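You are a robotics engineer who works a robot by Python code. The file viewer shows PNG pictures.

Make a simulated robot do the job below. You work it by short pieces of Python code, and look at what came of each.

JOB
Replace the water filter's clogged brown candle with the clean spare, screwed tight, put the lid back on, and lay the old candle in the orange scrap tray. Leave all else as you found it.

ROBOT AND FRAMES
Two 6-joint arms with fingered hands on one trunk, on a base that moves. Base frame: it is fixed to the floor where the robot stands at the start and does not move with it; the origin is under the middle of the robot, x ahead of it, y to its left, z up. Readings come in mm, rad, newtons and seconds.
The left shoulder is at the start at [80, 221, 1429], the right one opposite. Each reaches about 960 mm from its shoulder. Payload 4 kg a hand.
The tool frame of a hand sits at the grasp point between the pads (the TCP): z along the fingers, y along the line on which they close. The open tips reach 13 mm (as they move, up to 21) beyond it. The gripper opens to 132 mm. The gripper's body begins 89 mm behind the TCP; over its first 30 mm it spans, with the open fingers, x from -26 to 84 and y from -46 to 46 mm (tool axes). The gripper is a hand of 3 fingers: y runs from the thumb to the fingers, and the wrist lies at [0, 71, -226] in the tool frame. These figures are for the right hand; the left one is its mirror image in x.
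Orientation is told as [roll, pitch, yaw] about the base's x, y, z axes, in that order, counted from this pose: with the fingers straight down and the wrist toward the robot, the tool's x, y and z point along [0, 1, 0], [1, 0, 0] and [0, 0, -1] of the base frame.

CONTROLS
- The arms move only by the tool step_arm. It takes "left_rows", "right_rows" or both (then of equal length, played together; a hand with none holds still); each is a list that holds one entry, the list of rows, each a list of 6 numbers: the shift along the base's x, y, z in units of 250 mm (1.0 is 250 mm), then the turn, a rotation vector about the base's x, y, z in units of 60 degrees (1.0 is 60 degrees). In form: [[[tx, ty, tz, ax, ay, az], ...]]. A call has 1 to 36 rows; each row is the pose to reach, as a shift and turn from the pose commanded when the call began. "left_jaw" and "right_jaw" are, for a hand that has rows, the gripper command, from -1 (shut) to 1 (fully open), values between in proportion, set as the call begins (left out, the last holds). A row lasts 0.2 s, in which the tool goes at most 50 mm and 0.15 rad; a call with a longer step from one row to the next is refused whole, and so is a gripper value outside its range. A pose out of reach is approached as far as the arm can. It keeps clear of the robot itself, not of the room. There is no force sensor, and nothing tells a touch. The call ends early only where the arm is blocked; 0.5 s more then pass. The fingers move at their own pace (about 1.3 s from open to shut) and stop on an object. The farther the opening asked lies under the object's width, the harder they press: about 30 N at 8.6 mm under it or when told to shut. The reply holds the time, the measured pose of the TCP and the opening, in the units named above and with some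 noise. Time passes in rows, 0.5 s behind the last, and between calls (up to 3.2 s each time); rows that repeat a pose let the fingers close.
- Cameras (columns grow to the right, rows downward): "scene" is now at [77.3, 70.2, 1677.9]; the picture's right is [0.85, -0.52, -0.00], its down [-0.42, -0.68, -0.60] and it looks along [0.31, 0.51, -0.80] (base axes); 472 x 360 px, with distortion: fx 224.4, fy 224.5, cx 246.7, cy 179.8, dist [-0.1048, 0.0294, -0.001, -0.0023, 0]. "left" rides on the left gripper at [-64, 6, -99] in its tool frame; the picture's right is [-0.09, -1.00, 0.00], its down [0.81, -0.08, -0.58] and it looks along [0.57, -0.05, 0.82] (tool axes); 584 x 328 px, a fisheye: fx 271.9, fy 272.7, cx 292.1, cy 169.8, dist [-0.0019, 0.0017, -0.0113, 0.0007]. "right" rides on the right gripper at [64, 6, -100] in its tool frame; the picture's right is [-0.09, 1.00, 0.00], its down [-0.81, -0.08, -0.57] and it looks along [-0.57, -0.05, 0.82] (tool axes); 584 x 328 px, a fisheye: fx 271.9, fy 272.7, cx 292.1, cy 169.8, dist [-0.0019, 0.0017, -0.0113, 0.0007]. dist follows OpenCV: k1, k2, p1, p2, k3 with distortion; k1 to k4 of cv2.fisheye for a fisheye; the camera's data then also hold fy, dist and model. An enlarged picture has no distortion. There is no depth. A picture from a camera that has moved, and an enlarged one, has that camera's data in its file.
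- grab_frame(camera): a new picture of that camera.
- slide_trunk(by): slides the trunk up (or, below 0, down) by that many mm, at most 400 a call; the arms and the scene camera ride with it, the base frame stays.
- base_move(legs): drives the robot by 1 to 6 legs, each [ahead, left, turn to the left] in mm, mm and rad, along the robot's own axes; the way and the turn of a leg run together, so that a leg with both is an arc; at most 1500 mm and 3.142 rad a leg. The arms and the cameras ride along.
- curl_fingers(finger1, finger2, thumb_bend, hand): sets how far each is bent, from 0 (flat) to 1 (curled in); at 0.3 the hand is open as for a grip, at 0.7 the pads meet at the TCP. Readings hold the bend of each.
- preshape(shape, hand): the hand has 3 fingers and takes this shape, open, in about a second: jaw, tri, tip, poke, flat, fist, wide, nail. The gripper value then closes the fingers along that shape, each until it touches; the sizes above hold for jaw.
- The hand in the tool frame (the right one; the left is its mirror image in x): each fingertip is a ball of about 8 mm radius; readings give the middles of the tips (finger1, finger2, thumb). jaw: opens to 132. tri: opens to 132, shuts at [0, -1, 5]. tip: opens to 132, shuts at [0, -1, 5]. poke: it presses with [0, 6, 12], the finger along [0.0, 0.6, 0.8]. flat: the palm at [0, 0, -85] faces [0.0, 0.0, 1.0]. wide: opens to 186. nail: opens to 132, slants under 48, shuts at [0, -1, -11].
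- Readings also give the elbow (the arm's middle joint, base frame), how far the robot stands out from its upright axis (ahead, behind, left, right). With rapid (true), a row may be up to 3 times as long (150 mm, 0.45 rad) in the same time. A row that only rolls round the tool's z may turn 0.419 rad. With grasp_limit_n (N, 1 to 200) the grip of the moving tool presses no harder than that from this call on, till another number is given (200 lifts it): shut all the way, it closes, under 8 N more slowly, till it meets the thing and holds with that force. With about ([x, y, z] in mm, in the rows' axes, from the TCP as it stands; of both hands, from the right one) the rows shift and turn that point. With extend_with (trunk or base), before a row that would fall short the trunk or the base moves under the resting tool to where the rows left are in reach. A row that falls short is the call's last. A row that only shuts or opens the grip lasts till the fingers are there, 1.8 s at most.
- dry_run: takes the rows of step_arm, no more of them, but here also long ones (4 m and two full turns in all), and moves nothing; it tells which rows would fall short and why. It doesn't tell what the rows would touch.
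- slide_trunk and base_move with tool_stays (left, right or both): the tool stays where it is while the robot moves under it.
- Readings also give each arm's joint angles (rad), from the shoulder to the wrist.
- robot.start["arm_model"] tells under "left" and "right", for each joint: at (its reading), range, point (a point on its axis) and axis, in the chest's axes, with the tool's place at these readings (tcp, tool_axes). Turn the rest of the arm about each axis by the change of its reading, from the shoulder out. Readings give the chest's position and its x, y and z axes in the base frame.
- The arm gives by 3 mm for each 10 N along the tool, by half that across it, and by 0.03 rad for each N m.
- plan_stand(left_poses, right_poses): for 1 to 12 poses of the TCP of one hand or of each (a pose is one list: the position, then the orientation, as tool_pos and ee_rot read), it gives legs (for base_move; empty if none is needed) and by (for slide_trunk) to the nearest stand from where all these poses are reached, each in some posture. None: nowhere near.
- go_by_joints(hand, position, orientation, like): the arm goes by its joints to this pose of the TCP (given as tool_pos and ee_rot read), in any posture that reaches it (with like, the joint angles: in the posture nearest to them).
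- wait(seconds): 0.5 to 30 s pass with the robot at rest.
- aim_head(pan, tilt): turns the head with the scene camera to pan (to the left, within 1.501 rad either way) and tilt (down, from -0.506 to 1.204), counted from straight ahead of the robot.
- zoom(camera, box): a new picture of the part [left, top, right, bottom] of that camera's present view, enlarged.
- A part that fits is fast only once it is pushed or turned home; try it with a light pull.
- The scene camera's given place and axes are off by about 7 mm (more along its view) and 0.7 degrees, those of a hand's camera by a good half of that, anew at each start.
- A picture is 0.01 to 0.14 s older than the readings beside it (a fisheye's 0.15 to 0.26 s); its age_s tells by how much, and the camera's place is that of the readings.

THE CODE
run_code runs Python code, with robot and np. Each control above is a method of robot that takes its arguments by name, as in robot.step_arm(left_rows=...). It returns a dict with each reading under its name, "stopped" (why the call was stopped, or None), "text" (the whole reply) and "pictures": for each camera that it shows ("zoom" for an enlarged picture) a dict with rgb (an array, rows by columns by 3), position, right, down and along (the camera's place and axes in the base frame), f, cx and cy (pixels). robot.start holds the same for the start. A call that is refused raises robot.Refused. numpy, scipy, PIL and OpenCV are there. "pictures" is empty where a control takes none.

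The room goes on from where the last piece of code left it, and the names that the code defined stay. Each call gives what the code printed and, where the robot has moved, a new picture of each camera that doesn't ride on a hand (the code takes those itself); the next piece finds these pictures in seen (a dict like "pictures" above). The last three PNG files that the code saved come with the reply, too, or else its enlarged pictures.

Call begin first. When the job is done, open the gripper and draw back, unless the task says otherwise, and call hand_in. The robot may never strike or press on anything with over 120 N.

Request:
begin()

```text
The code runs in /workdir/runs/start0.
clock: 0.0
left_tool_pos: [688.6, 444.0, 898.5]
left_ee_rot: [0.183, -0.467, -0.044]
left_width: 131.8
left_shape: jaw
left_bend: [0.3, 0.3, 0.3]
left_fingertips: [[-11.3, 73.7, 4.5], [11.8, 74.5, 5.1], [-0.1, -74.7, 3.9]]
left_joint angles: [0.311, 0.628, 0.0, 1.002, -0.222, -1.799, -0.283]
left_elbow: [317.2, 296.2, 1148.7]
right_tool_pos: [612.3, 119.4, 985.2]
right_ee_rot: [-0.001, 0.002, -0.001]
right_width: 132.0
right_shape: jaw
right_bend: [0.3, 0.3, 0.3]
right_fingertips: [[12.1, 73.9, 5.0], [-12.6, 74.5, 5.0], [0.2, -75.6, 3.0]]
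right_joint angles: [-0.515, 1.136, 0.0, 0.274, 0.358, -2.012, 0.569]
right_elbow: [391.0, -45.7, 1307.3]
trunk travel left (down, up): [-682.0, 158.0]
robot x, y, heading: [3.6, -1.3, 0.005]
stands out: [769.0, 290.0, 466.0, 316.0]
chest position: [4.4, 1.2, 1428.3]
chest axes: [[1.0, 0.0, -0.0036], [0.0, 1.0, -0.0015], [0.0036, 0.0015, 1.0]]
head pan, tilt: [1.025, 0.923]
at 0 s; pictures: scene
```

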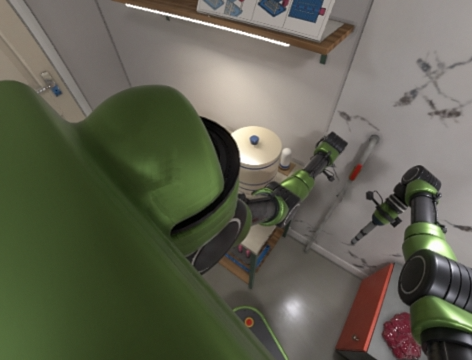

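```python
import os, json
from PIL import Image
print(robot.start.keys())
print(robot.start['arm_model'])
def save(p, name, scale=1):
    im=Image.fromarray(np.asarray(p['rgb']).astype(np.uint8))
    if scale!=1: im=im.resize((int(im.width*scale),int(im.height*scale)),Image.LANCZOS)
    im.save(name)
r=robot.grab_frame(camera='left'); pl=r['pictures']['left']; save(pl,'l.png',2)
print({k:v for k,v in pl.items() if k!='rgb'})
r=robot.grab_frame(camera='right'); pr=r['pictures']['right']; save(pr,'r.png',2)
r=robot.zoom(camera='scene',box=[190,90,350,290]); pz=r['pictures']['zoom']; save(pz,'z.png')
print({k:v for k,v in pz.items() if k!='rgb'}, pz['rgb'].shape)
print(r.keys())
print(r['text'])
```

```text
dict_keys(['stopped', 'text', 'clock', 'left_tool_pos', 'left_ee_rot', 'left_width', 'left_shape', 'left_bend', 'left_fingertips', 'left_joint angles', 'left_elbow', 'right_tool_pos', 'right_ee_rot', 'right_width', 'right_shape', 'right_bend', 'right_fingertips', 'right_joint angles', 'right_elbow', 'trunk travel left (down, up)', 'robot x, y, heading', 'stands out', 'chest position', 'chest axes', 'head pan, tilt', 'pictures', 'arm_model'])
{'left': {'at': [0.3098, 0.62902, 0.0, 1.00234, -0.22078, -1.79926, -0.28327], 'range': [[-1.8675, 1.8675], [-1.15192, 2.16421], [0.0, 0.0], [0.03491, 2.56563], [-2.86234, 2.86234], [-2.00713, 2.00713], [-3.00197, 3.00197]], 'point': [[74.4, 218.5, 104.4], [74.8, 218.6, 0.8], [138.1, 238.9, -90.0], [315.1, 295.7, -279.2], [421.5, 329.7, -310.0], [642.5, 400.5, -295.0], [626.9, 411.2, -362.4]], 'axis': [[-0.0036, -0.0015, 1.0], [0.3049, -0.9524, -0.0004], [0.0, 0.0, 0.0], [0.3049, -0.9524, -0.0004], [-0.9504, -0.3043, -0.0644], [0.311, -0.9249, -0.2189], [0.2222, -0.1532, 0.9629]], 'slides': [False, False, False, False, False, False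, False], 'tcp': [682.5, 440.8, -524.5], 'tool_axes': [[-0.0402, 0.9853, 0.1661], [0.8891, -0.0406, 0.456], [0.456, 0.166, -0.8744]]}, 'right': {'at': [-0.5154, 1.13621, 0.0, 0.27402, 0.35727, -2.01324, 0.56828], 'range': [[-1.8675, 1.8675], [-1.15192, 2.16421], [0.0, 0.0], [0.03491, 2.56563], [-2.86234, 2.86234], [-2.00713, 2.00713], [-3.00197, 3.00197]], 'point': [[74.4, -223.2, 103.7], [74.8, -223.0, 0.1], [163.7, -172.7, -46.9], [385.1, -47.3, -122.0], [474.0, 3.0, -176.5], [673.9, 116.2, -212.8], [629.2, 116.3, -266.7]], 'axis': [[0.0036, 0.0015, -1.0], [0.4929, -0.8701, 0.0005], [0.0, 0.0, 0.0], [0.4929, -0.8701, 0.0005], [0.8595, 0.4868, -0.1559], [0.4143, -0.8422, -0.3451], [-0.6384, 0.0013, -0.7697]], 'slides': [False, False, False, False, False, False, False], 'tcp': [604.5, 116.6, -438.8], 'tool_axes': [[-0.0002, 1.0, 0.0018], [1.0, 0.0002, 0.0057], [0.0057, 0.0018, -1.0]]}}
{'position': array([652.3, 362.1, 978.3]), 'right': array([-0.8843, -0.052 , -0.464 ]), 'down': array([-0.3582,  0.713 ,  0.6028]), 'along': array([ 0.2995,  0.6993, -0.6492]), 'f': 271.9, 'cx': 292.1, 'cy': 169.8, 'fy': 272.7, 'dist': array([-0.0019,  0.0017, -0.0113,  0.0007]), 'model': 'fisheye', 'age_s': 0.197}
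{'position': array([  77.3,   70.2, 1677.9]), 'right': array([ 0.8542, -0.5199, -0.0023]), 'down': array([-0.4166, -0.6819, -0.6011]), 'along': array([ 0.3109,  0.5145, -0.7991]), 'f': 383.0, 'cx': 192.8, 'cy': 159.2, 'age_s': 0.023} (357, 472, 3)
dict_keys(['stopped', 'text', '1.71 times; it has an f, cx and cy of its own', 'pictures'])
1.71 times; it has an f, cx and cy of its own
at 0 s; pictures: l.png, r.png, z.png
```

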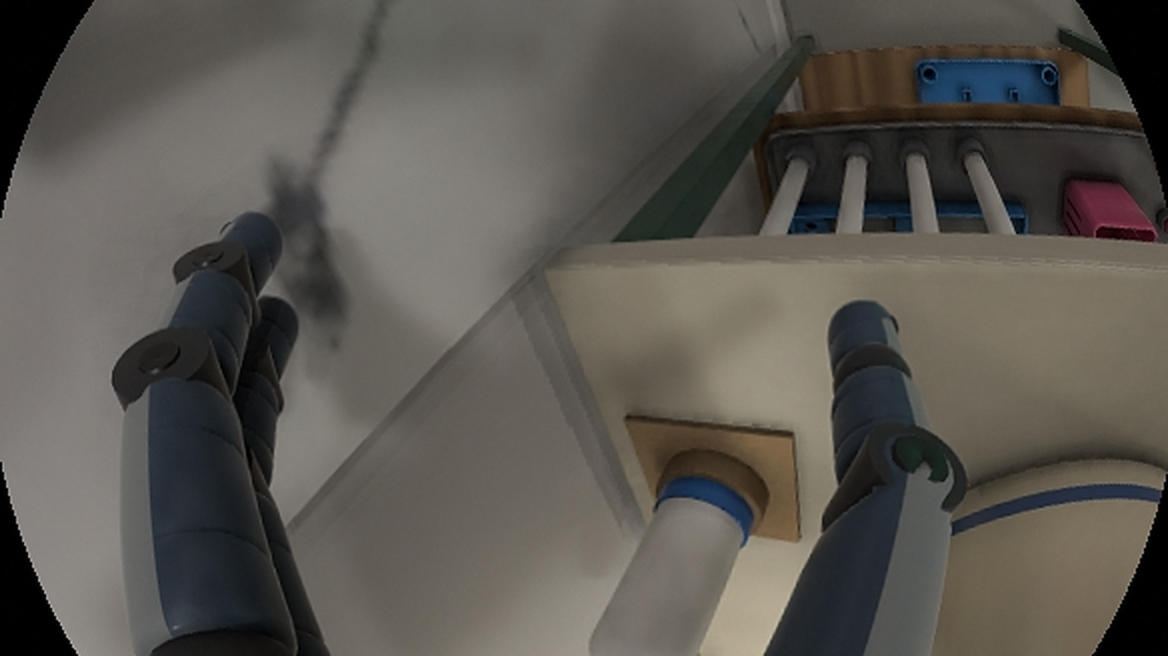

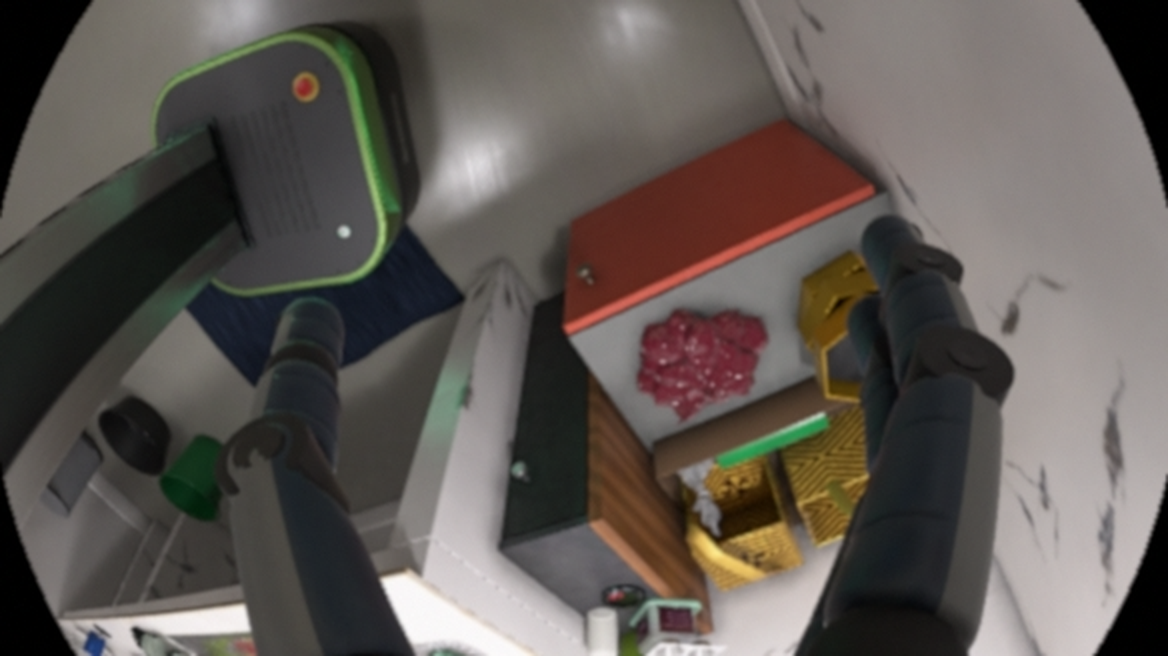

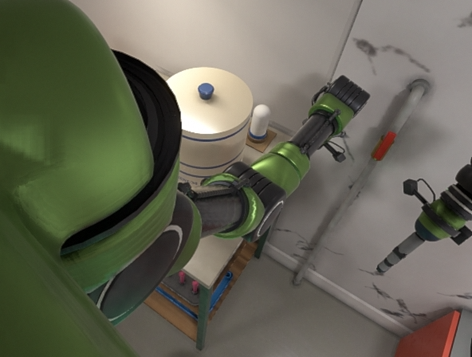

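```python
import cv2
from scipy.spatial.transform import Rotation as Rot
pics={}
ims=[]
for pan,tilt in [(1.5,0.5),(0.75,0.45),(0.0,0.7),(-0.8,0.7),(-1.5,0.7),(0.3,1.2)]:
    r=robot.aim_head(pan=pan,tilt=tilt)
    p=r['pictures']['scene']; pics[(pan,tilt)]=p
    ims.append(p['rgb'])
    print(pan,tilt,{k:v for k,v in p.items() if k in('position','along')})
Image.fromarray(np.hstack(ims[:2])).resize((1888,720),Image.LANCZOS).save('a.png')
Image.fromarray(np.hstack(ims[2:4])).resize((1888,720),Image.LANCZOS).save('b.png')
Image.fromarray(np.hstack(ims[4:6])).resize((1888,720),Image.LANCZOS).save('c.png')
```

```text
Traceback (most recent call last):
  File "code2", line 8, in <module>
    p=r['pictures']['scene']; pics[(pan,tilt)]=p
      ~~~~~~~~~~~~~^^^^^^^^^
KeyError: 'scene'
at 1 s; pictures: scene
```

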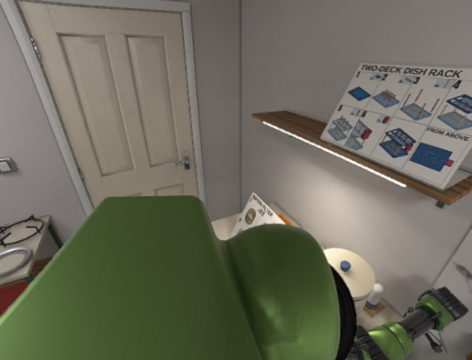

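```python
def grab(cam='scene'):
    return robot.grab_frame(camera=cam)['pictures'][cam]
ims=[]
for pan,tilt in [(1.5,0.9),(0.75,0.6),(0.0,0.7),(-0.8,0.7),(-1.5,0.7),(0.3,1.2)]:
    r=robot.aim_head(pan=pan,tilt=tilt)
    p=grab(); pics[(pan,tilt)]=p
    ims.append(p['rgb'])
    print(pan,tilt,{k:v for k,v in p.items() if k in('position','along')})
Image.fromarray(np.hstack(ims[:2])).resize((1888,720),Image.LANCZOS).save('a.png')
Image.fromarray(np.hstack(ims[2:4])).resize((1888,720),Image.LANCZOS).save('b.png')
Image.fromarray(np.hstack(ims[4:6])).resize((1888,720),Image.LANCZOS).save('c.png')
print(p.keys())
```

```text
1.5 0.9 {'position': array([  42. ,   82.9, 1679.8]), 'along': array([ 0.0424,  0.6183, -0.7848])}
0.75 0.6 {'position': array([ 105.7,   67.6, 1706.1]), 'along': array([ 0.6003,  0.5623, -0.5688])}
0.0 0.7 {'position': array([ 127.5,    2.5, 1696.9]), 'along': array([ 0.7625, -0.0018, -0.647 ])}
-0.8 0.7 {'position': array([ 100. ,  -62.8, 1697.1]), 'along': array([ 0.5316, -0.5486, -0.6453])}
-1.5 0.7 {'position': array([  42.9,  -88.5, 1697.3]), 'along': array([ 0.0535, -0.7638, -0.6432])}
0.3 1.2 {'position': array([  92.3,   20. , 1658.6]), 'along': array([ 0.3422,  0.1062, -0.9336])}
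dict_keys(['position', 'right', 'down', 'along', 'f', 'cx', 'cy', 'fy', 'dist', 'model', 'age_s', 'rgb'])
at 11 s; pictures: scene, a.png, b.png, c.png
```

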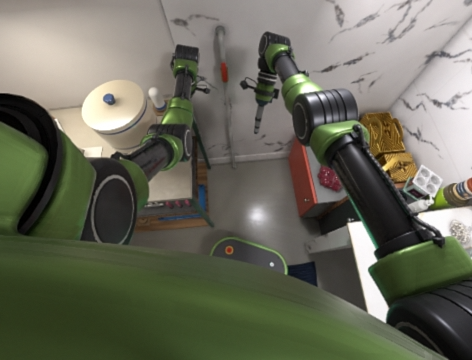

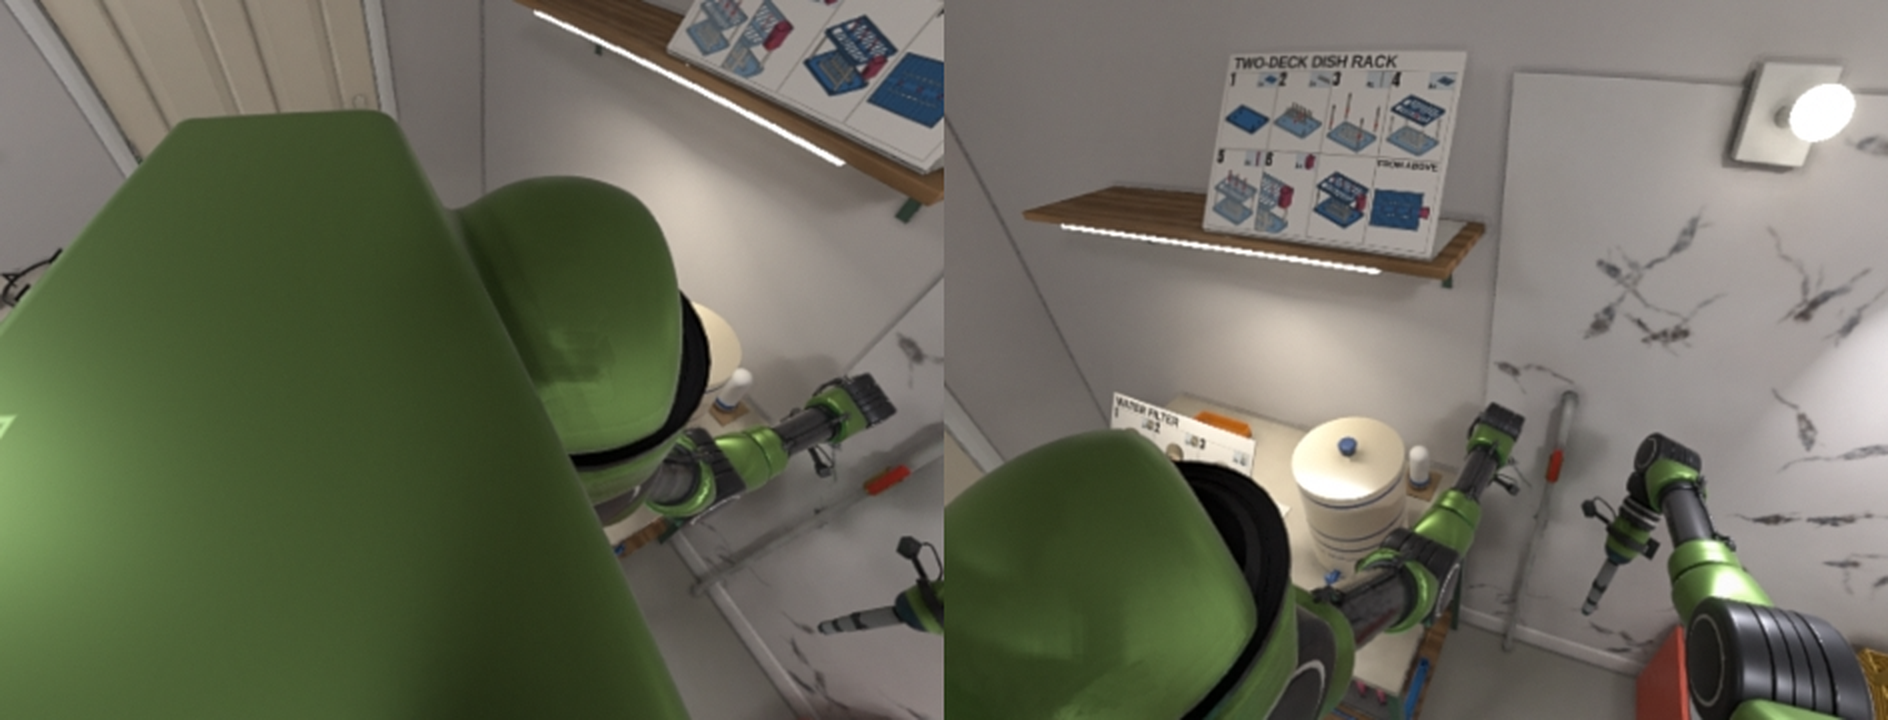

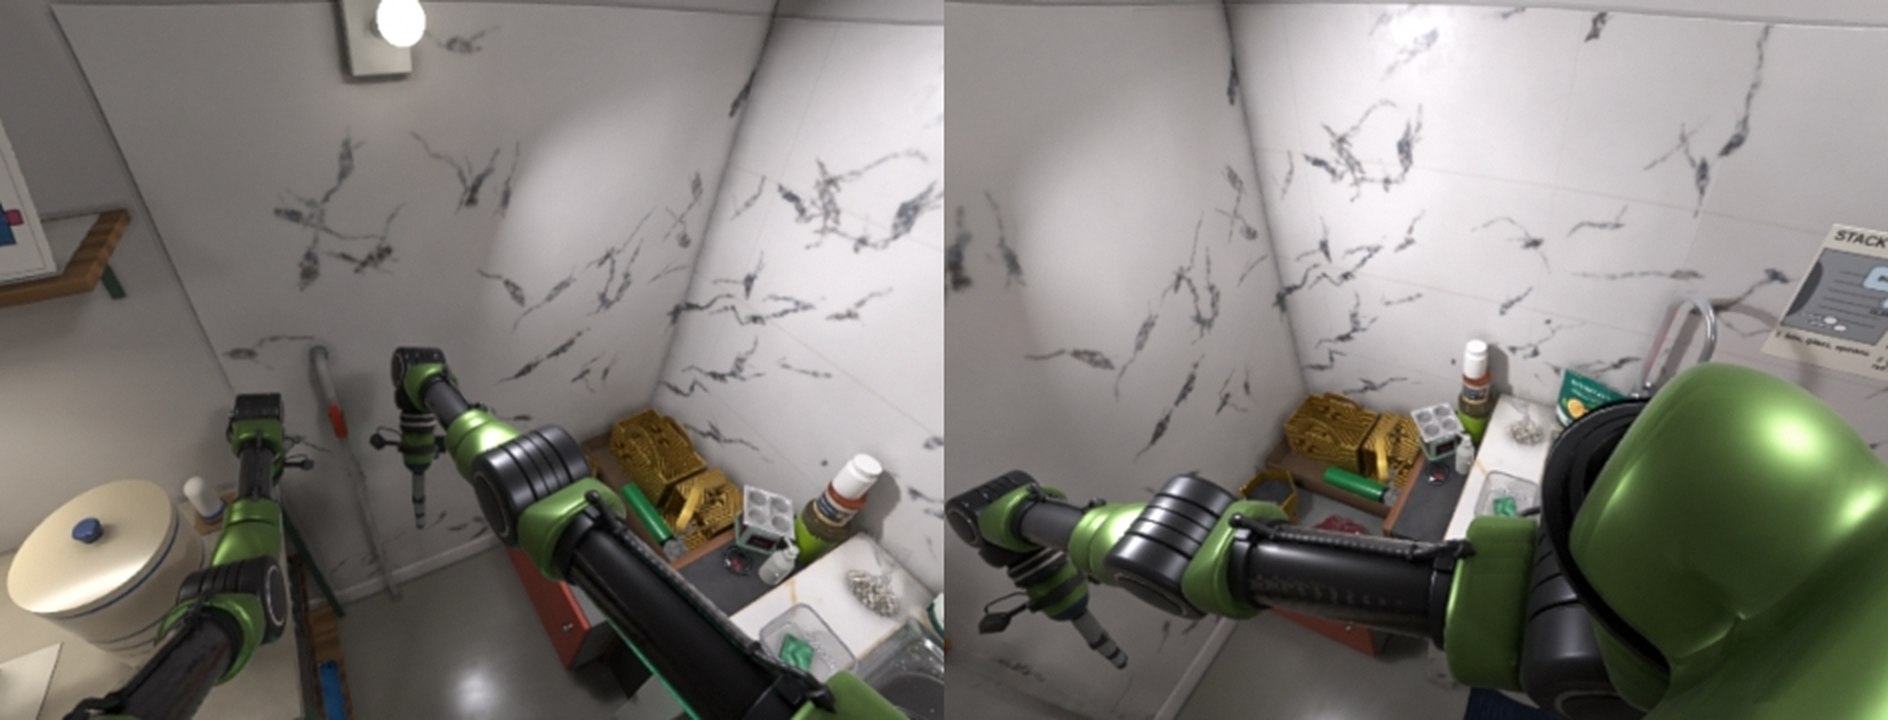

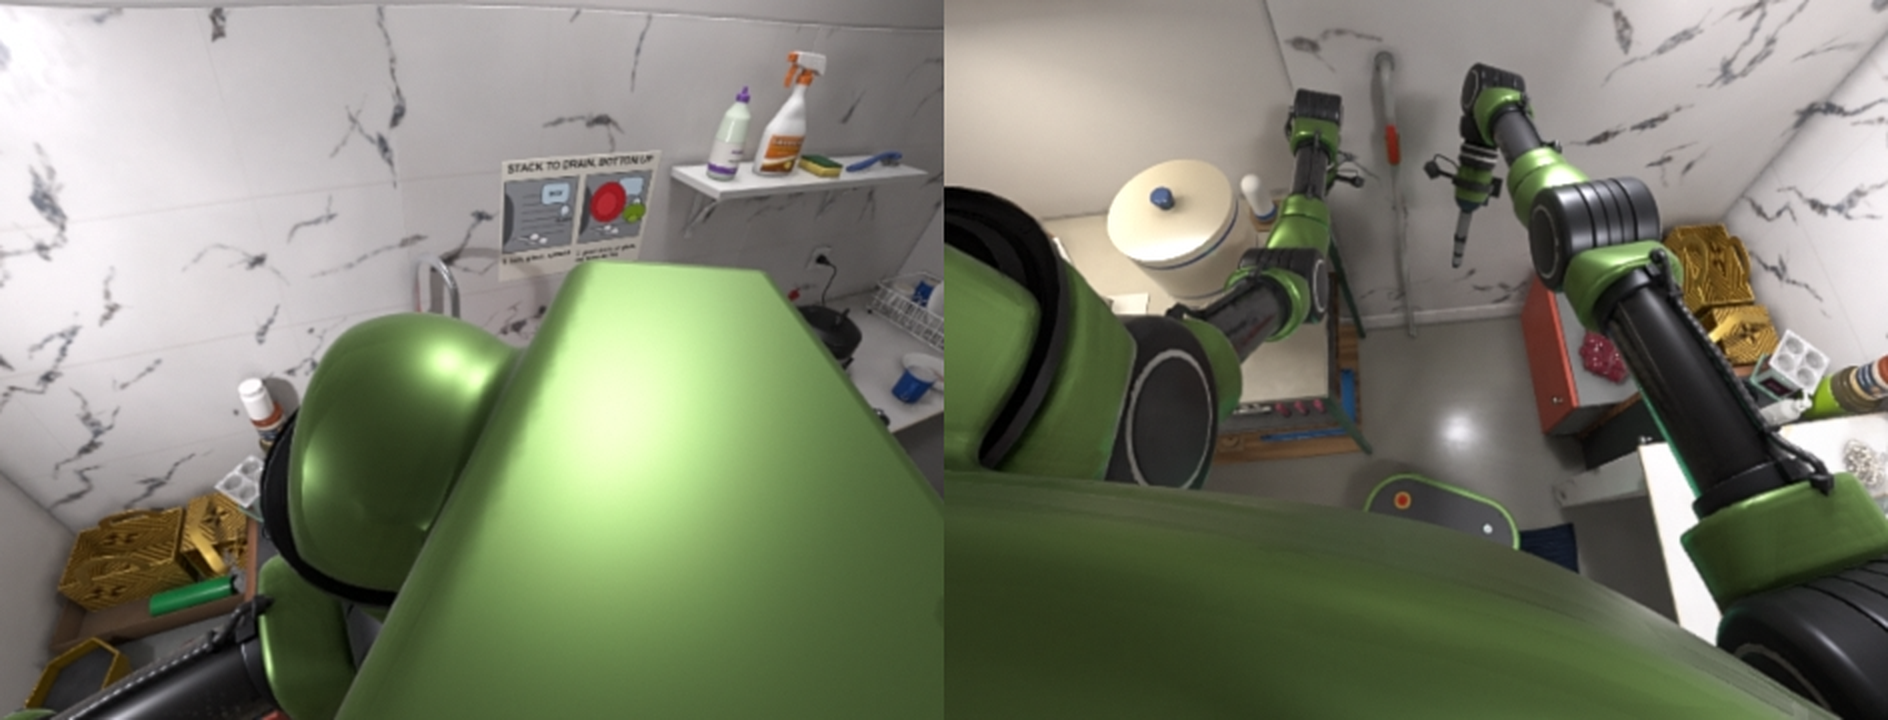

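```python
np.set_printoptions(precision=3,suppress=True,linewidth=150)
def ray(p,u,v):
    f=p['f']; fy=p.get('fy',f)
    K=np.array([[f,0,p['cx']],[0,fy,p['cy']],[0,0,1.]])
    pt=np.array([[[u,v]]],float)
    if p.get('model')=='fisheye':
        xd=(u-p['cx'])/f; yd=(v-p['cy'])/fy; td=np.hypot(xd,yd); k=p['dist']; t=td
        for i in range(30):
            g=t*(1+k[0]*t**2+k[1]*t**4+k[2]*t**6+k[3]*t**8)-td
            dg=1+3*k[0]*t**2+5*k[1]*t**4+7*k[2]*t**6+9*k[3]*t**8
            t-=g/dg
        s=np.sin(t)/max(td,1e-9); d=np.array([xd*s,yd*s,np.cos(t)])
    elif 'dist' in p and p['dist'] is not None:
        q=cv2.undistortPointsIter(pt,K,np.array(p['dist'],float),None,None,(cv2.TERM_CRITERIA_COUNT|cv2.TERM_CRITERIA_EPS,100,1e-9))[0,0]; d=np.array([q[0],q[1],1])
    else:
        d=np.array([(u-p['cx'])/f,(v-p['cy'])/fy,1])
    w=d[0]*np.array(p['right'])+d[1]*np.array(p['down'])+d[2]*np.array(p['along'])
    return np.array(p['position'],float), w/np.linalg.norm(w)
def onz(p,u,v,z):
    o,d=ray(p,u,v); return o+d*(z-o[2])/d[2]
def proj(p,X):
    X=np.atleast_2d(np.array(X,float))-np.array(p['position'])
    c=np.stack([X@np.array(p['right']),X@np.array(p['down']),X@np.array(p['along'])],1)
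    f=p['f']; fy=p.get('fy',f)
    if p.get('model')=='fisheye':
        rr=np.hypot(c[:,0],c[:,1]); t=np.arctan2(rr,c[:,2]); k=p['dist']
        td=t*(1+k[0]*t**2+k[1]*t**4+k[2]*t**6+k[3]*t**8); s=td/np.maximum(rr,1e-9)
        x=c[:,0]*s; y=c[:,1]*s
    else:
        x=c[:,0]/c[:,2]; y=c[:,1]/c[:,2]
        if 'dist' in p and p['dist'] is not None:
            k1,k2,p1,p2,k3=p['dist']; r2=x*x+y*y; g=1+k1*r2+k2*r2**2+k3*r2**3
            x,y=x*g+2*p1*x*y+p2*(r2+2*x*x), y*g+p1*(r2+2*y*y)+2*p2*x*y
    return np.stack([x*f+p['cx'],y*fy+p['cy']],1)
def tri(obs):
    A=np.zeros((3,3)); b=np.zeros(3); rs=[]
    for p,u,v in obs:
        o,d=ray(p,u,v); M=np.eye(3)-np.outer(d,d); A+=M; b+=M@o; rs.append((o,d))
    X=np.linalg.solve(A,b)
    return X,[round(float(np.linalg.norm(np.cross(X-o,d))),1) for o,d in rs]
p=pics[(0.3,1.2)]
for n,(u,v) in dict(leg_fr=(1370,452),leg_br=(1363,337),wall1=(1380,325),wall2=(1525,314),cab=(1545,432),basef=(1440,478),counter=(1590,470)).items():
    print(n,onz(p,(u-944)/2,v/2,0))
print('counter corner', onz(p,(1638-944)/2,446/2,880),onz(p,(1690-944)/2,680/2,880))
print('table corner', [onz(p,(1330-944)/2,396/2,z) for z in (700,750,800)])
print('knob',tri([(pics[(0.3,1.2)],(1162-944)/2,197/2),(pics[(0.75,0.6)],(1347-944)/2,445/2),(pics[(0.0,0.7)],88/2,530/2),(robot.start['pictures']['scene'],254,139)]))
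print('candle base',tri([(pics[(0.75,0.6)],(1420-944)/2,484/2),(pl,712/2,500/2)]))
print('table corner',tri([(p,(1330-944)/2,396/2),(robot.start['pictures']['scene'],257,252)]))
```

```text
leg_fr [277.633 337.373   0.   ]
leg_br [704.19  524.991   0.   ]
wall1 [775.004 477.449   0.   ]
wall2 [1001.338  -78.027    0.   ]
cab [ 542.031 -265.102    0.   ]
basef [264.806  62.993   0.   ]
counter [ 451.389 -458.626    0.   ]
counter corner [ 326.714 -280.72   880.   ] [ -14.987 -426.599  880.   ]
table corner [array([289.388, 331.794, 700.   ]), array([279.108, 315.531, 750.   ]), array([268.828, 299.268, 800.   ])]
knob (array([ 422.391,  585.126, 1113.455]), [4.7, 5.1, 6.5, 5.6])
candle base (array([635.93 , 623.628, 801.125]), [11.8, 11.8])
table corner (array([296.986, 343.949, 662.543]), [0.1, 0.1])
at 11 s; pictures: none, as the robot has not moved
```

```python
TH=0.40
def Rz(a): return Rot.from_euler('z',a).as_matrix()
def room(X): return Rz(-TH)@np.array(X,float)
def base(X): return Rz(TH)@np.array(X,float)
def onplane(p,u,v,n,c):
    o,d=ray(p,u,v); n=np.array(n,float); return o+d*(c-o@n)/(d@n)
e1=base([1,0,0]); e2=base([0,1,0])
p=pics[(0.75,0.6)]
s=onplane(p,(1484-944)/2,225/2,e1,899); print('shelf rear right',room(s))
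print('shelf front right',room(onz(p,(1447-944)/2,265/2,s[2])),'front left',room(onz(p,(1024-944)/2,212/2,s[2])))
print('table rear left',room(onplane(p,(1185-944)/2,393/2,e1,890)))
print('corner', room(onplane(p,(1090-944)/2,380/2,e1,899)))
print('tray',room(onz(p,(1225-944)/2,425/2,820)))
am=robot.start['arm_model']
def fk(hand,q,st):
    m=am[hand]; R=np.eye(3); t=np.zeros(3); pts=[]
    for i in range(7):
        ax=np.array(m['axis'][i]); pt=np.array(m['point'][i])
        pts.append(R@pt+t)
        if np.linalg.norm(ax)<0.5: continue
        Ri=Rot.from_rotvec(ax/np.linalg.norm(ax)*(q[i]-m['at'][i])).as_matrix()
        t=R@(pt-Ri@pt)+t; R=R@Ri
    tcp=R@np.array(m['tcp'])+t; A=R@np.array(m['tool_axes']).T
    C=np.array(st['chest axes']).T; c=np.array(st['chest position'])
    return C@tcp+c, C@A, np.array([C@x+c for x in pts])
st=robot.start
for h in('left','right'):
    print(fk(h,st[h+'_joint angles'],st))
R0=np.array([[0,1,0],[1,0,0],[0,0,-1.]]).T
def Rtool(rpy): return Rot.from_euler('xyz',rpy).as_matrix()@R0
def rpy(R): return Rot.from_matrix(R@R0.T).as_euler('xyz')
print(Rtool(st['left_ee_rot']))
robot.aim_head(pan=1.5,tilt=0.3); p=grab(); pics[(1.5,0.3)]=p; save(p,'a.png',2)
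```

```text
shelf rear right [ 899.     216.536 1450.399]
shelf front right [ 701.621  218.725 1450.399] front left [ 696.576 1210.848 1450.399]
table rear left [ 890.    1193.197  795.265]
corner [ 899.    1757.532  691.904]
tray [797.333 930.492 820.   ]
(array([684.121, 442.059, 899.94 ]), array([[-0.041,  0.891,  0.451],
       [ 0.985, -0.039,  0.166],
       [ 0.166,  0.452, -0.877]]), array([[  79.176,  219.857, 1532.104],
       [  79.203,  219.801, 1428.503],
       [ 142.063,  240.012, 1337.377],
       [ 318.13 ,  296.681, 1147.266],
       [ 424.338,  330.749, 1115.88 ],
       [ 645.324,  401.842, 1129.663],
       [ 629.373,  412.478, 1062.334]]))
(array([607.526, 117.112, 986.964]), array([[ 0.001,  1.   ,  0.003],
       [ 1.   , -0.001,  0.001],
       [ 0.001,  0.003, -1.   ]]), array([[  79.173, -221.844, 1532.067],
       [  79.2  , -221.8  , 1428.465],
       [ 167.943, -171.611, 1381.048],
       [ 389.108,  -46.42 , 1304.91 ],
       [ 477.821,    3.757, 1249.991],
       [ 677.628,  116.818, 1212.749],
       [ 632.761,  116.935, 1158.987]]))
[[-0.039  0.892  0.45 ]
 [ 0.986 -0.039  0.162]
 [ 0.162  0.45  -0.878]]
at 13 s; pictures: scene, a.png
```

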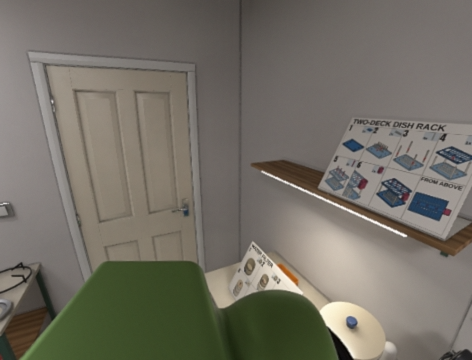

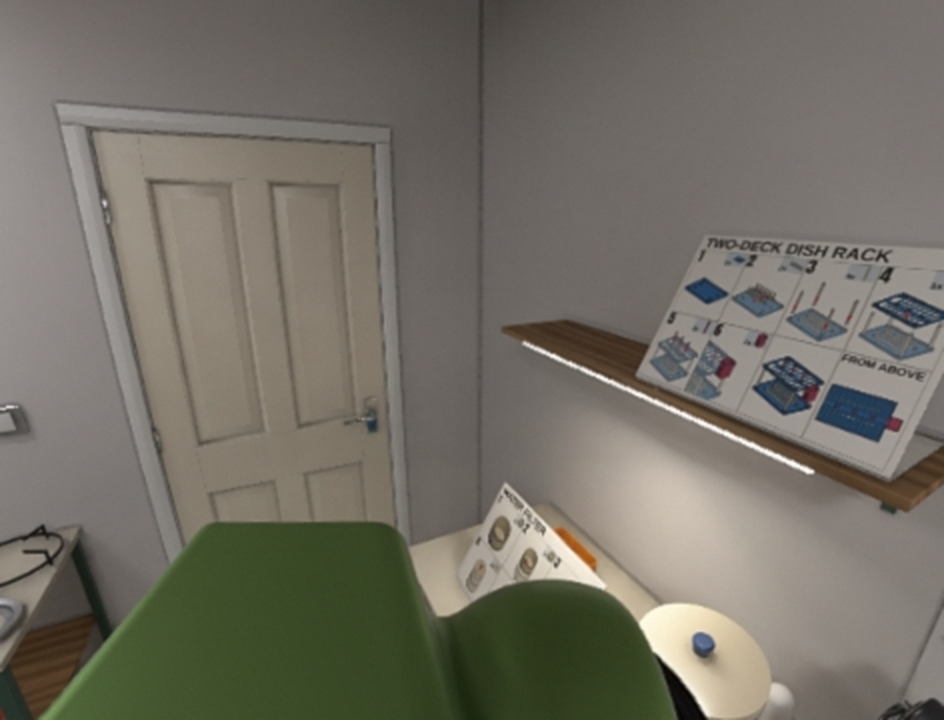

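```python
S={'st':robot.wait(seconds=0.5)}
def upd(r):
    if 'left_tool_pos' in r: S['st']=r
    return r
def pose(h):
    st=S['st']; return np.array(st[h+'_tool_pos'],float), Rtool(st[h+'_ee_rot'])
def mkrows(dp,rv,step=25.,astep=0.1,n=None):
    dp=np.array(dp,float); rv=np.array(rv,float)
    if n is None: n=max(1,int(np.ceil(max(np.linalg.norm(dp)/step,np.linalg.norm(rv)/astep))))
    return [list(map(float,np.r_[dp*(i+1)/n/250., rv*(i+1)/n/(np.pi/3)])) for i in range(n)]
def delta(h,P=None,R=None):
    p,Rc=pose(h)
    dp=np.zeros(3) if P is None else np.array(P,float)-p
    rv=np.zeros(3) if R is None else Rot.from_matrix(R@Rc.T).as_rotvec()
    return dp,rv
def brief(h):
    st=S['st']; p,R=pose(h)
    print(h,'room',room(p).round(1),'rpy(room)',rpy(Rz(-TH)@R).round(3),'w',st[h+'_width'],'q',st[h+'_joint angles'],'elb',room(st[h+'_elbow']).round(0),'stop',st.get('stopped'))
def rel(h,dp,rv=(0,0,0),step=25.,astep=0.1,jaw=None,quiet=False,**kw):
    dp=np.array(dp,float); rv=np.array(rv,float)
    n=max(1,int(np.ceil(max(np.linalg.norm(dp)/step,np.linalg.norm(rv)/astep))))
    k=int(np.ceil(n/36))
    for i in range(k):
        a={h+'_rows':[mkrows(dp/k,rv/k,step,astep)]}
        if jaw is not None: a[h+'_jaw']=float(jaw)
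        r=upd(robot.step_arm(**a,**kw))
        if r['stopped']: break
    if not quiet: brief(h)
    return r
def move(h,P=None,R=None,**kw):
    dp,rv=delta(h,P,R); return rel(h,dp,rv,**kw)
def dry(h,P=None,R=None,n=10):
    dp,rv=delta(h,P,R)
    r=robot.dry_run(**{h+'_rows':[mkrows(dp,rv,n=n)]}); print(r['text']); return r
p=pics[(1.5,0.3)]
print('other table',room(onz(p,78/2,527/2,790)),room(onz(p,0,665/2,790)))
dry('right',[420,-230,1000],Rtool([0,0,0]))
dry('left',[420,230,1000],Rtool([0,0,0]))
```

```text
other table [-631.308 1740.388  790.   ] [-611.984 1203.571  790.   ]
right hand would fall short: row 1, 2, 3, 4, 5, 6, 7, 8, 9, 10 (row 1: joint 5 at its end (1 is at the shoulder); short by 39.0 mm and 0.0 rad; no clear posture reaches the last pose from here; it does with the base 318.0 mm ahead and 318.0 to the left and the trunk moved by 150.0; with extend_with the robot looks for a place from which the rows are in reach)
right fingertips at the last pose, as now bent (base frame): [[490.0, -220.0, 997.0], [490.0, -244.0, 997.0], [341.0, -232.0, 998.0]]
left hand would fall short: row 2, 3, 4, 5, 6, 7, 8, 9, 10 (row 2: joint 5 at its end (1 is at the shoulder); short by 13.0 mm and 0.017 rad; no clear posture reaches the last pose from here; it does with the base 318.0 mm ahead and 318.0 to the left and the trunk moved by 150.0; with extend_with the robot looks for a place from which the rows are in reach)
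left fingertips at the last pose, as now bent (base frame): [[493.0, 217.0, 996.0], [493.0, 241.0, 996.0], [344.0, 229.0, 997.0]]
at 13 s; pictures: scene
```

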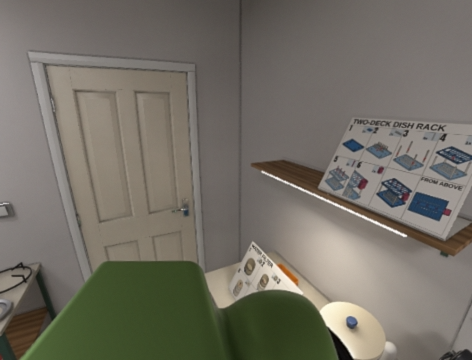

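```python
IDX=[0,1,3,4,5,6]
def rod(a,t):
    K=np.array([[0,-a[2],a[1]],[a[2],0,-a[0]],[-a[1],a[0],0]]); return np.eye(3)+np.sin(t)*K+(1-np.cos(t))*K@K
MOD={}
for h in am:
    m=am[h]; ax=np.array(m['axis'])[IDX]; ax/=np.linalg.norm(ax,axis=1)[:,None]
    A=np.array(m['tool_axes']).T; U,_,V=np.linalg.svd(A); A=U@V
    MOD[h]=dict(ax=ax,pt=np.array(m['point'])[IDX],at=np.array(m['at'])[IDX],rng=np.array(m['range'])[IDX],tcp=np.array(m['tcp']),A=A)
def fkc(h,q):
    m=MOD[h]; R=np.eye(3); t=np.zeros(3); pts=[];axs=[]
    for i in range(6):
        pts.append(R@m['pt'][i]+t); axs.append(R@m['ax'][i])
        Ri=rod(m['ax'][i],q[i]-m['at'][i]); t=R@(m['pt'][i]-Ri@m['pt'][i])+t; R=R@Ri
    return R@m['tcp']+t,R@m['A'],np.array(pts),np.array(axs)
def ikc(h,P,R,q0,it=40):
    q=np.array(q0,float)
    for k in range(it):
        p,A,pts,axs=fkc(h,q)
        e=np.r_[(P-p)/300.,Rot.from_matrix(R@A.T).as_rotvec()]
        if np.linalg.norm(e)<1e-4: return q,True
        J=np.vstack([np.cross(axs,p-pts).T/300.,axs.T])
        dq=np.linalg.solve(J.T@J+1e-4*np.eye(6),J.T@e); n=np.abs(dq).max()
        q+=dq*min(1,0.5/n)
    return q,False
def wrap(a): return (a+np.pi)%(2*np.pi)-np.pi
def margin(h,q):
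    r=MOD[h]['rng']; return np.minimum(q-r[:,0],r[:,1]-q)
def ik_all(h,P,R):
    out=[]
    q,ok=ikc(h,P,R,[0,0.6,1.2,0.3,-0.8,0])
    if not ok or wrap(q[2])<0:
        q,ok=ikc(h,P,R,[0,0.3,1.5,1.3,0.8,1])
    if not ok: return out
    q=wrap(q); q2=q.copy(); q2[3]+=np.pi; q2[4]*=-1; q2[5]+=np.pi
    q2,ok=ikc(h,P,R,wrap(q2))
    return [q,wrap(q2)]
def q6(h): return np.array(S['st'][h+'_joint angles'])[IDX]
def q7(q): return [float(x) for x in (q[0],q[1],0,q[2],q[3],q[4],q[5])]
for h in('left','right'):
    for q in ([0,0,0,0,0,0],[0,0,1.57,0,0,0],[0,1.57,0,0,0,0]):
        p,A,pts,axs=fkc(h,q); print(h,q,'tcp',p.round(0),'rpy',rpy(A).round(2),'elbow',pts[2].round(0),'wrist',pts[4].round(0))
h='right'
for yaw in np.arange(-3,3.3,0.5):
    sols=ik_all(h,np.array([600,-150,-400.]),Rtool([0,0,yaw]))
    print(round(yaw,1),[(q.round(2).tolist(),round(margin(h,q).min(),2)) for q in sols])
```

```text
left [0, 0, 0, 0, 0, 0] tcp [ 169.  220. -934.] rpy [ 0.  -0.7 -0. ] elbow [ 114.  219. -374.] wrist [  77.  220. -716.]
left [0, 0, 1.57, 0, 0, 0] tcp [ 674.  219. -320.] rpy [ 3.14 -0.87 -3.14] elbow [ 114.  219. -374.] wrist [ 456.  219. -411.]
left [0, 1.57, 0, 0, 0, 0] tcp [1010.  219.   94.] rpy [ 3.14 -0.87 -3.14] elbow [450. 219.  40.] wrist [792. 219.   3.]
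right [0, 0, 0, 0, 0, 0] tcp [ 169. -222. -935.] rpy [ 0.  -0.7 -0. ] elbow [ 114. -222. -375.] wrist [  77. -222. -717.]
right [0, 0, 1.57, 0, 0, 0] tcp [ 674. -223. -320.] rpy [ 3.14 -0.87 -3.14] elbow [ 114. -222. -375.] wrist [ 456. -222. -412.]
right [0, 1.57, 0, 0, 0, 0] tcp [1010. -223.   94.] rpy [ 3.14 -0.87 -3.14] elbow [ 450. -223.   39.] wrist [ 792. -223.    2.]
-3.0 [([-0.14, 0.33, 1.85, 0.0, -1.49, 3.14], np.float64(-0.14)), ([-0.14, 0.33, 1.85, -3.14, 1.49, -0.0], np.float64(-0.28))]
-2.5 [([-0.07, 0.35, 1.82, 0.36, -1.56, 2.68], np.float64(0.33)), ([-0.07, 0.35, 1.82, -2.78, 1.56, -0.47], np.float64(0.08))]
-2.0 [([-0.02, 0.42, 1.72, 0.63, -1.75, 2.26], np.float64(0.26)), ([-0.02, 0.42, 1.72, -2.51, 1.75, -0.88], np.float64(0.26))]
-1.5 [([-0.0, 0.5, 1.58, 0.78, -2.0, 1.87], np.float64(0.01)), ([-0.0, 0.5, 1.58, -2.36, 2.0, -1.27], np.float64(0.01))]
-1.0 [([-0.02, 0.58, 1.44, 0.79, -2.26, 1.47], np.float64(-0.26)), ([-0.02, 0.58, 1.44, -2.35, 2.26, -1.67], np.float64(-0.25))]
-0.5 [([-0.07, 0.65, 1.32, 0.61, -2.5, 0.96], np.float64(-0.49)), ([-0.07, 0.65, 1.32, -2.53, 2.5, -2.18], np.float64(-0.49))]
0.0 [([-0.12, 0.69, 1.26, 0.16, -2.64, 0.23], np.float64(-0.63)), ([-0.12, 0.69, 1.25, -2.98, 2.64, -2.91], np.float64(-0.63))]
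0.5 [([-0.18, 0.68, 1.27, -0.4, -2.59, -0.59], np.float64(-0.58)), ([-0.18, 0.68, 1.27, 2.74, 2.59, 2.55], np.float64(-0.58))]
1.0 [([-0.23, 0.63, 1.37, -0.72, -2.4, -1.21], np.float64(-0.39)), ([-0.23, 0.63, 1.37, 2.42, 2.4, 1.93], np.float64(-0.39))]
1.5 [([-0.26, 0.55, 1.5, -0.81, -2.14, -1.66], np.float64(-0.14)), ([-0.26, 0.55, 1.5, 2.33, 2.14, 1.48], np.float64(-0.14))]
2.0 [([-0.27, 0.46, 1.65, -0.73, -1.88, -2.05], np.float64(0.12)), ([-0.27, 0.46, 1.65, 2.41, 1.88, 1.1], np.float64(0.12))]
2.5 [([-0.24, 0.38, 1.77, -0.52, -1.66, -2.44], np.float64(0.35)), ([-0.24, 0.38, 1.77, 2.62, 1.66, 0.7], np.float64(0.24))]
3.0 [([-0.18, 0.34, 1.84, -0.21, -1.51, -2.88], np.float64(0.12)), ([-0.18, 0.34, 1.84, 2.94, 1.51, 0.26], np.float64(-0.07))]
at 13 s; pictures: none, as the robot has not moved
```

```python
upd(robot.slide_trunk(by=150)); brief('left'); brief('right'); print(S['st']['chest position'])
def chestT():
    st=S['st']; return np.array(st['chest axes']).T, np.array(st['chest position'])
def fkw(h,q):
    C,c=chestT(); p,A,pts,_=fkc(h,q); return C@p+c,C@A,pts@C.T+c
def ikw(h,P,R,q0=None):
    C,c=chestT(); return ikc(h,C.T@(np.array(P,float)-c),C.T@R,q6(h) if q0 is None else q0)
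for h,s in(('left',1),('right',-1)):
    P,A,pts=fkw(h,[0,-0.25,1.9,0,-1.65,0]); print(P,rpy(A),pts[2],pts[4])
    dry(h,P,A)
```

```text
left room [ 808.7  140.5 1048.6] rpy(room) [ 0.183 -0.467 -0.444] w 131.8 q [0.311, 0.63, 0.0, 0.998, -0.22, -1.799, -0.283] elb [ 409.  148. 1299.] stop None
right room [ 611.2 -128.7 1134.7] rpy(room) [-0.001  0.002 -0.401] w 132.0 q [-0.515, 1.147, 0.0, 0.25, 0.354, -2.0, 0.564] elb [ 340. -192. 1457.] stop None
[6.5, 2.9, 1579.3]
[459.793 221.466 977.555] [-0.    -0.698  0.   ] [  25.077  221.496 1206.701] [ 369.037  221.49  1195.862]
every row is in reach
left fingertips at the last pose, as now bent (base frame): [[517.0, 208.0, 1022.0], [517.0, 232.0, 1022.0], [402.0, 220.0, 927.0]]
[ 459.939 -220.296  977.69 ] [-0.    -0.698  0.   ] [  25.186 -220.215 1206.772] [ 369.085 -220.268 1195.955]
right hand would fall short: row 1, 2, 3, 4, 5, 6, 7, 8, 9, 10 (row 1: joint 5 at its end (1 is at the shoulder); short by 39.0 mm and 0.07 rad; another posture of the arm reaches the last pose; with extend_with the robot looks for a place from which the rows are in reach)
right fingertips at the last pose, as now bent (base frame): [[515.0, -211.0, 1024.0], [515.0, -235.0, 1024.0], [400.0, -223.0, 929.0]]
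at 16 s; pictures: scene
```

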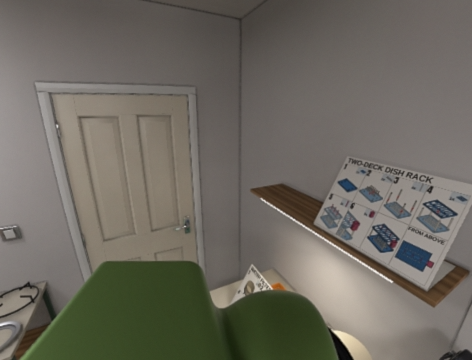

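```python
def rows_from(h,poses,P0=None,R0_=None):
    if P0 is None: P0,R0_=pose(h)
    return [list(map(float,np.r_[(P-P0)/250.,Rot.from_matrix(R@R0_.T).as_rotvec()/(np.pi/3)])) for P,R in poses]
def jpath(h,qt,step=30.,astep=0.11,q0=None):
    q0=q6(h) if q0 is None else q0; qt=np.array(qt,float)
    ts=np.linspace(0,1,41); F=[fkw(h,q0+(qt-q0)*t) for t in ts]
    d=max(max(np.linalg.norm(F[i+1][0]-F[i][0])/step,Rot.from_matrix(F[i+1][1]@F[i][1].T).magnitude()/astep) for i in range(40))*40
    n=max(1,int(np.ceil(max(d,np.abs(qt-q0).max()/0.15))))
    return [fkw(h,q0+(qt-q0)*(i+1)/n) for i in range(n)], fkw(h,q0)
def play(h,poses,start,quiet=False,jaw=None,**kw):
    P0,A0=start[0],start[1]
    for i in range(0,len(poses),36):
        ch=[(x[0],x[1]) for x in poses[i:i+36]]
        a={h+'_rows':[rows_from(h,ch,P0,A0)]}
        if jaw is not None: a[h+'_jaw']=float(jaw)
        r=upd(robot.step_arm(**a,**kw))
        if r['stopped']: break
        P0,A0=ch[-1]
    if not quiet: brief(h)
    return r
def jmove(h,qt,**kw):
    ps,s=jpath(h,qt); return play(h,ps,s,**kw)
def jshow(h,qt,k=6):
    q0=q6(h)
    for t in np.linspace(0,1,k):
        P,A,pts=fkw(h,q0+(np.array(qt)-q0)*t); print('tcp',room(P).round(0),'wrist',room(pts[4]).round(0),'elbow',room(pts[2]).round(0))
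TUCK=[0,-0.25,1.9,0,-1.65,0]
jshow('left',TUCK); jshow('right',TUCK)
r=jmove('left',TUCK); r=jmove('right',TUCK)
print(r['text'])
robot.aim_head(pan=0.8,tilt=0.9)
```

```text
tcp [ 805.  141. 1050.] wrist [ 754.  120. 1280.] elbow [ 412.  150. 1299.]
tcp [ 757.  102. 1014.] wrist [ 697.   91. 1242.] elbow [ 357.  143. 1259.]
tcp [701.  71. 987.] wrist [ 633.   70. 1214.] elbow [ 297.  143. 1229.]
tcp [640.  47. 972.] wrist [ 565.   58. 1196.] elbow [ 234.  152. 1210.]
tcp [575.  32. 969.] wrist [ 495.   55. 1190.] elbow [ 170.  169. 1203.]
tcp [510.  25. 978.] wrist [ 426.   60. 1196.] elbow [ 109.  194. 1207.]
tcp [ 608. -128. 1137.] wrist [ 672. -156. 1363.] elbow [ 344. -193. 1460.]
tcp [ 605. -200. 1053.] wrist [ 634. -227. 1286.] elbow [ 300. -231. 1366.]
tcp [ 569. -268.  990.] wrist [ 565. -287. 1226.] elbow [ 228. -256. 1288.]
tcp [ 507. -323.  955.] wrist [ 471. -329. 1188.] elbow [ 136. -263. 1234.]
tcp [ 426. -362.  950.] wrist [ 364. -349. 1178.] elbow [  36. -249. 1206.]
tcp [ 338. -382.  978.] wrist [ 254. -347. 1196.] elbow [ -63. -213. 1207.]
left room [513.9  26.2 977.3] rpy(room) [-0.001 -0.697 -0.399] w 131.8 q [0.005, -0.246, 0.0, 1.899, 0.0, -1.651, -0.005] elb [ 110.  194. 1209.] stop None
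right room [ 338.5 -380.9  976.2] rpy(room) [ 0.001 -0.696 -0.405] w 132.0 q [-0.003, -0.251, 0.0, 1.906, 0.002, -1.656, 0.005] elb [ -64. -214. 1206.] stop None
clock: 24.0
left_tool_pos: [463.4, 222.1, 977.5]
left_ee_rot: [-0.001, -0.697, -0.001]
left_width: 131.8
left_shape: jaw
left_bend: [0.3, 0.3, 0.3]
left_fingertips: [[-11.3, 73.7, 4.5], [11.8, 74.5, 5.1], [-0.1, -74.7, 3.9]]
left_joint angles: [0.003, -0.243, 0.0, 1.899, 0.0, -1.656, -0.005]
left_elbow: [26.8, 222.3, 1203.8]
right_tool_pos: [460.1, -219.0, 976.2]
right_ee_rot: [0.001, -0.696, -0.005]
right_width: 132.0
right_shape: jaw
right_bend: [0.3, 0.3, 0.3]
right_fingertips: [[12.1, 73.9, 5.0], [-12.6, 74.5, 5.0], [0.2, -75.6, 3.0]]
right_joint angles: [-0.003, -0.251, 0.0, 1.906, 0.002, -1.656, 0.005]
right_elbow: [24.2, -221.8, 1206.0]
right joints allow a turn about the tool's z of: [2.967, -2.967]
trunk travel left (down, up): [-832.0, 8.0]
robot x, y, heading: [3.6, -1.3, 0.005]
stands out: [534.0, 290.0, 293.0, 293.0]
chest position: [1.3, 0.4, 1579.0]
chest axes: [[1.0, 0.0, -0.001], [0.0, 1.0, 0.0], [0.001, 0.0, 1.0]]
head pan, tilt: [1.497, 0.302]
at 25 s; pictures: scene
```

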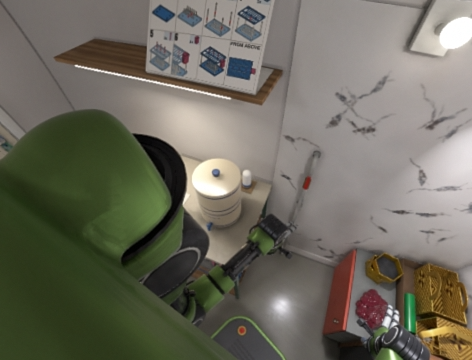

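```python
r=upd(robot.base_move(legs=[[0,0,0.2],[-120,0,0],[0,0,0.195]])); print(r['stopped'],r['robot x, y, heading']); brief('left'); brief('right')
robot.aim_head(pan=0.55,tilt=0.85); p=grab(); pics['b1']=p; save(p,'a.png',2)
pl=grab('left'); save(pl,'l.png',2)
```

```text
None [-110.9, -20.3, 0.378]
left room [355.9 233.2 977.3] rpy(room) [ 0.003 -0.696 -0.025] w 131.8 q [0.003, -0.243, 0.0, 1.899, 0.0, -1.656, -0.005] elb [ -81.  243. 1205.] stop None
right room [ 342.5 -208.3  977.2] rpy(room) [ 0.002 -0.694 -0.029] w 132.0 q [-0.005, -0.25, 0.0, 1.906, 0.0, -1.656, 0.01] elb [ -92. -201. 1208.] stop None
at 30 s; pictures: scene, a.png, l.png
```

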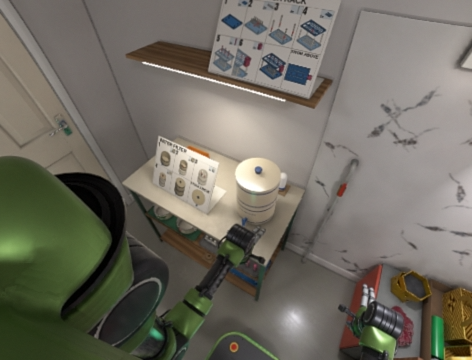

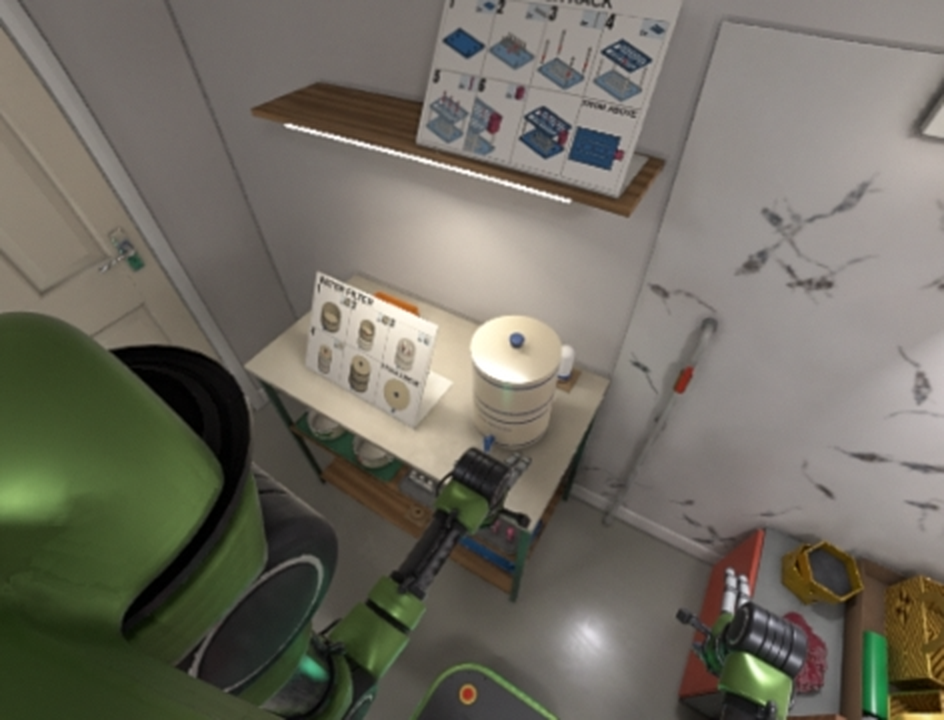

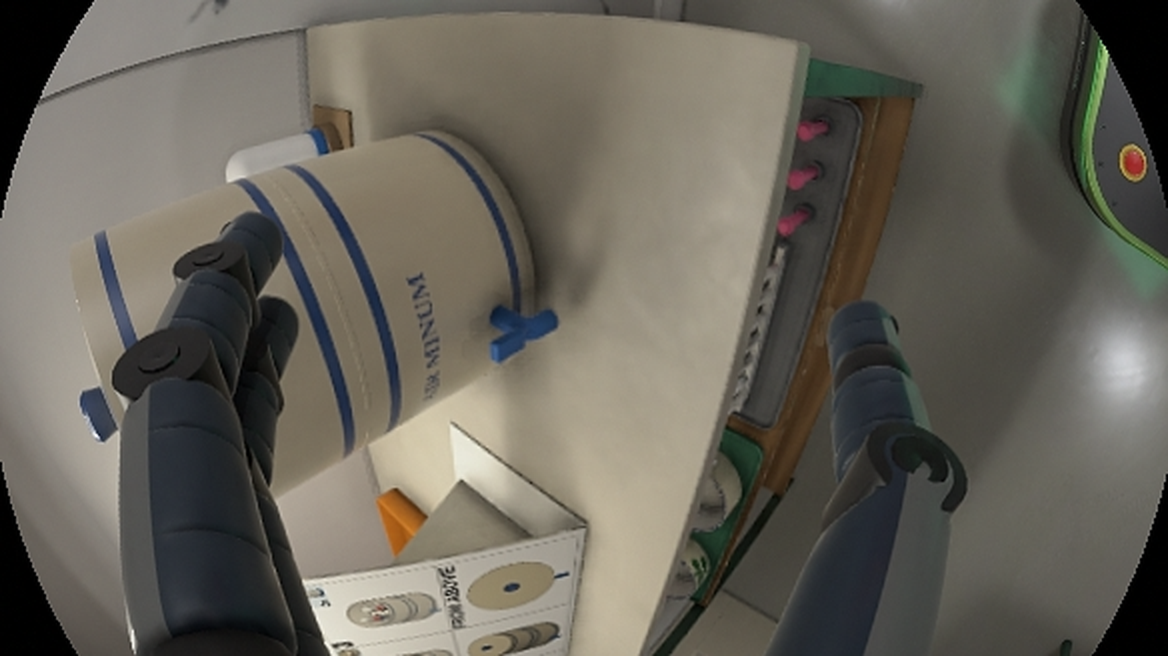

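```python
p=pics['b1']
for n,(a,b) in dict(cardcorner=((417,428),(585,523)),cardback=((452,385),(451,422)),knob=((516,340),(92,413)),tablerr=((609,380),(308,27)),tap=((488,443),(520,330))).items():
    X,e=tri([(p,a[0]/2,a[1]/2),(pl,b[0]/2,b[1]/2)]); print(n,room(X).round(0),e)
r=upd(robot.base_move(legs=[[-30,0,0.02],[0,400,0]])); print(r['stopped'],r['robot x, y, heading']); brief('left'); brief('right')
robot.aim_head(pan=0.2,tilt=0.8); p=grab(); pics['b2']=p; save(p,'a.png',2)
```

```text
cardcorner [454. 571. 809.] [4.7, 4.7]
cardback [624. 562. 817.] [10.8, 10.8]
knob [ 612.  364. 1113.] [6.0, 6.0]
tablerr [854. 180. 823.] [1.9, 1.9]
tap [490. 365. 854.] [7.2, 7.2]
None [-288.9, 324.9, 0.395]
left room [324.4 628.5 978.2] rpy(room) [ 0.002 -0.698 -0.009] w 131.8 q [0.003, -0.241, 0.0, 1.897, 0.0, -1.656, -0.005] elb [-112.  634. 1206.] stop None
right room [319.5 186.4 977. ] rpy(room) [ 0.004 -0.695 -0.012] w 132.0 q [-0.007, -0.25, 0.0, 1.904, 0.0, -1.656, 0.01] elb [-119.  190. 1204.] stop None
at 34 s; pictures: scene, a.png
```

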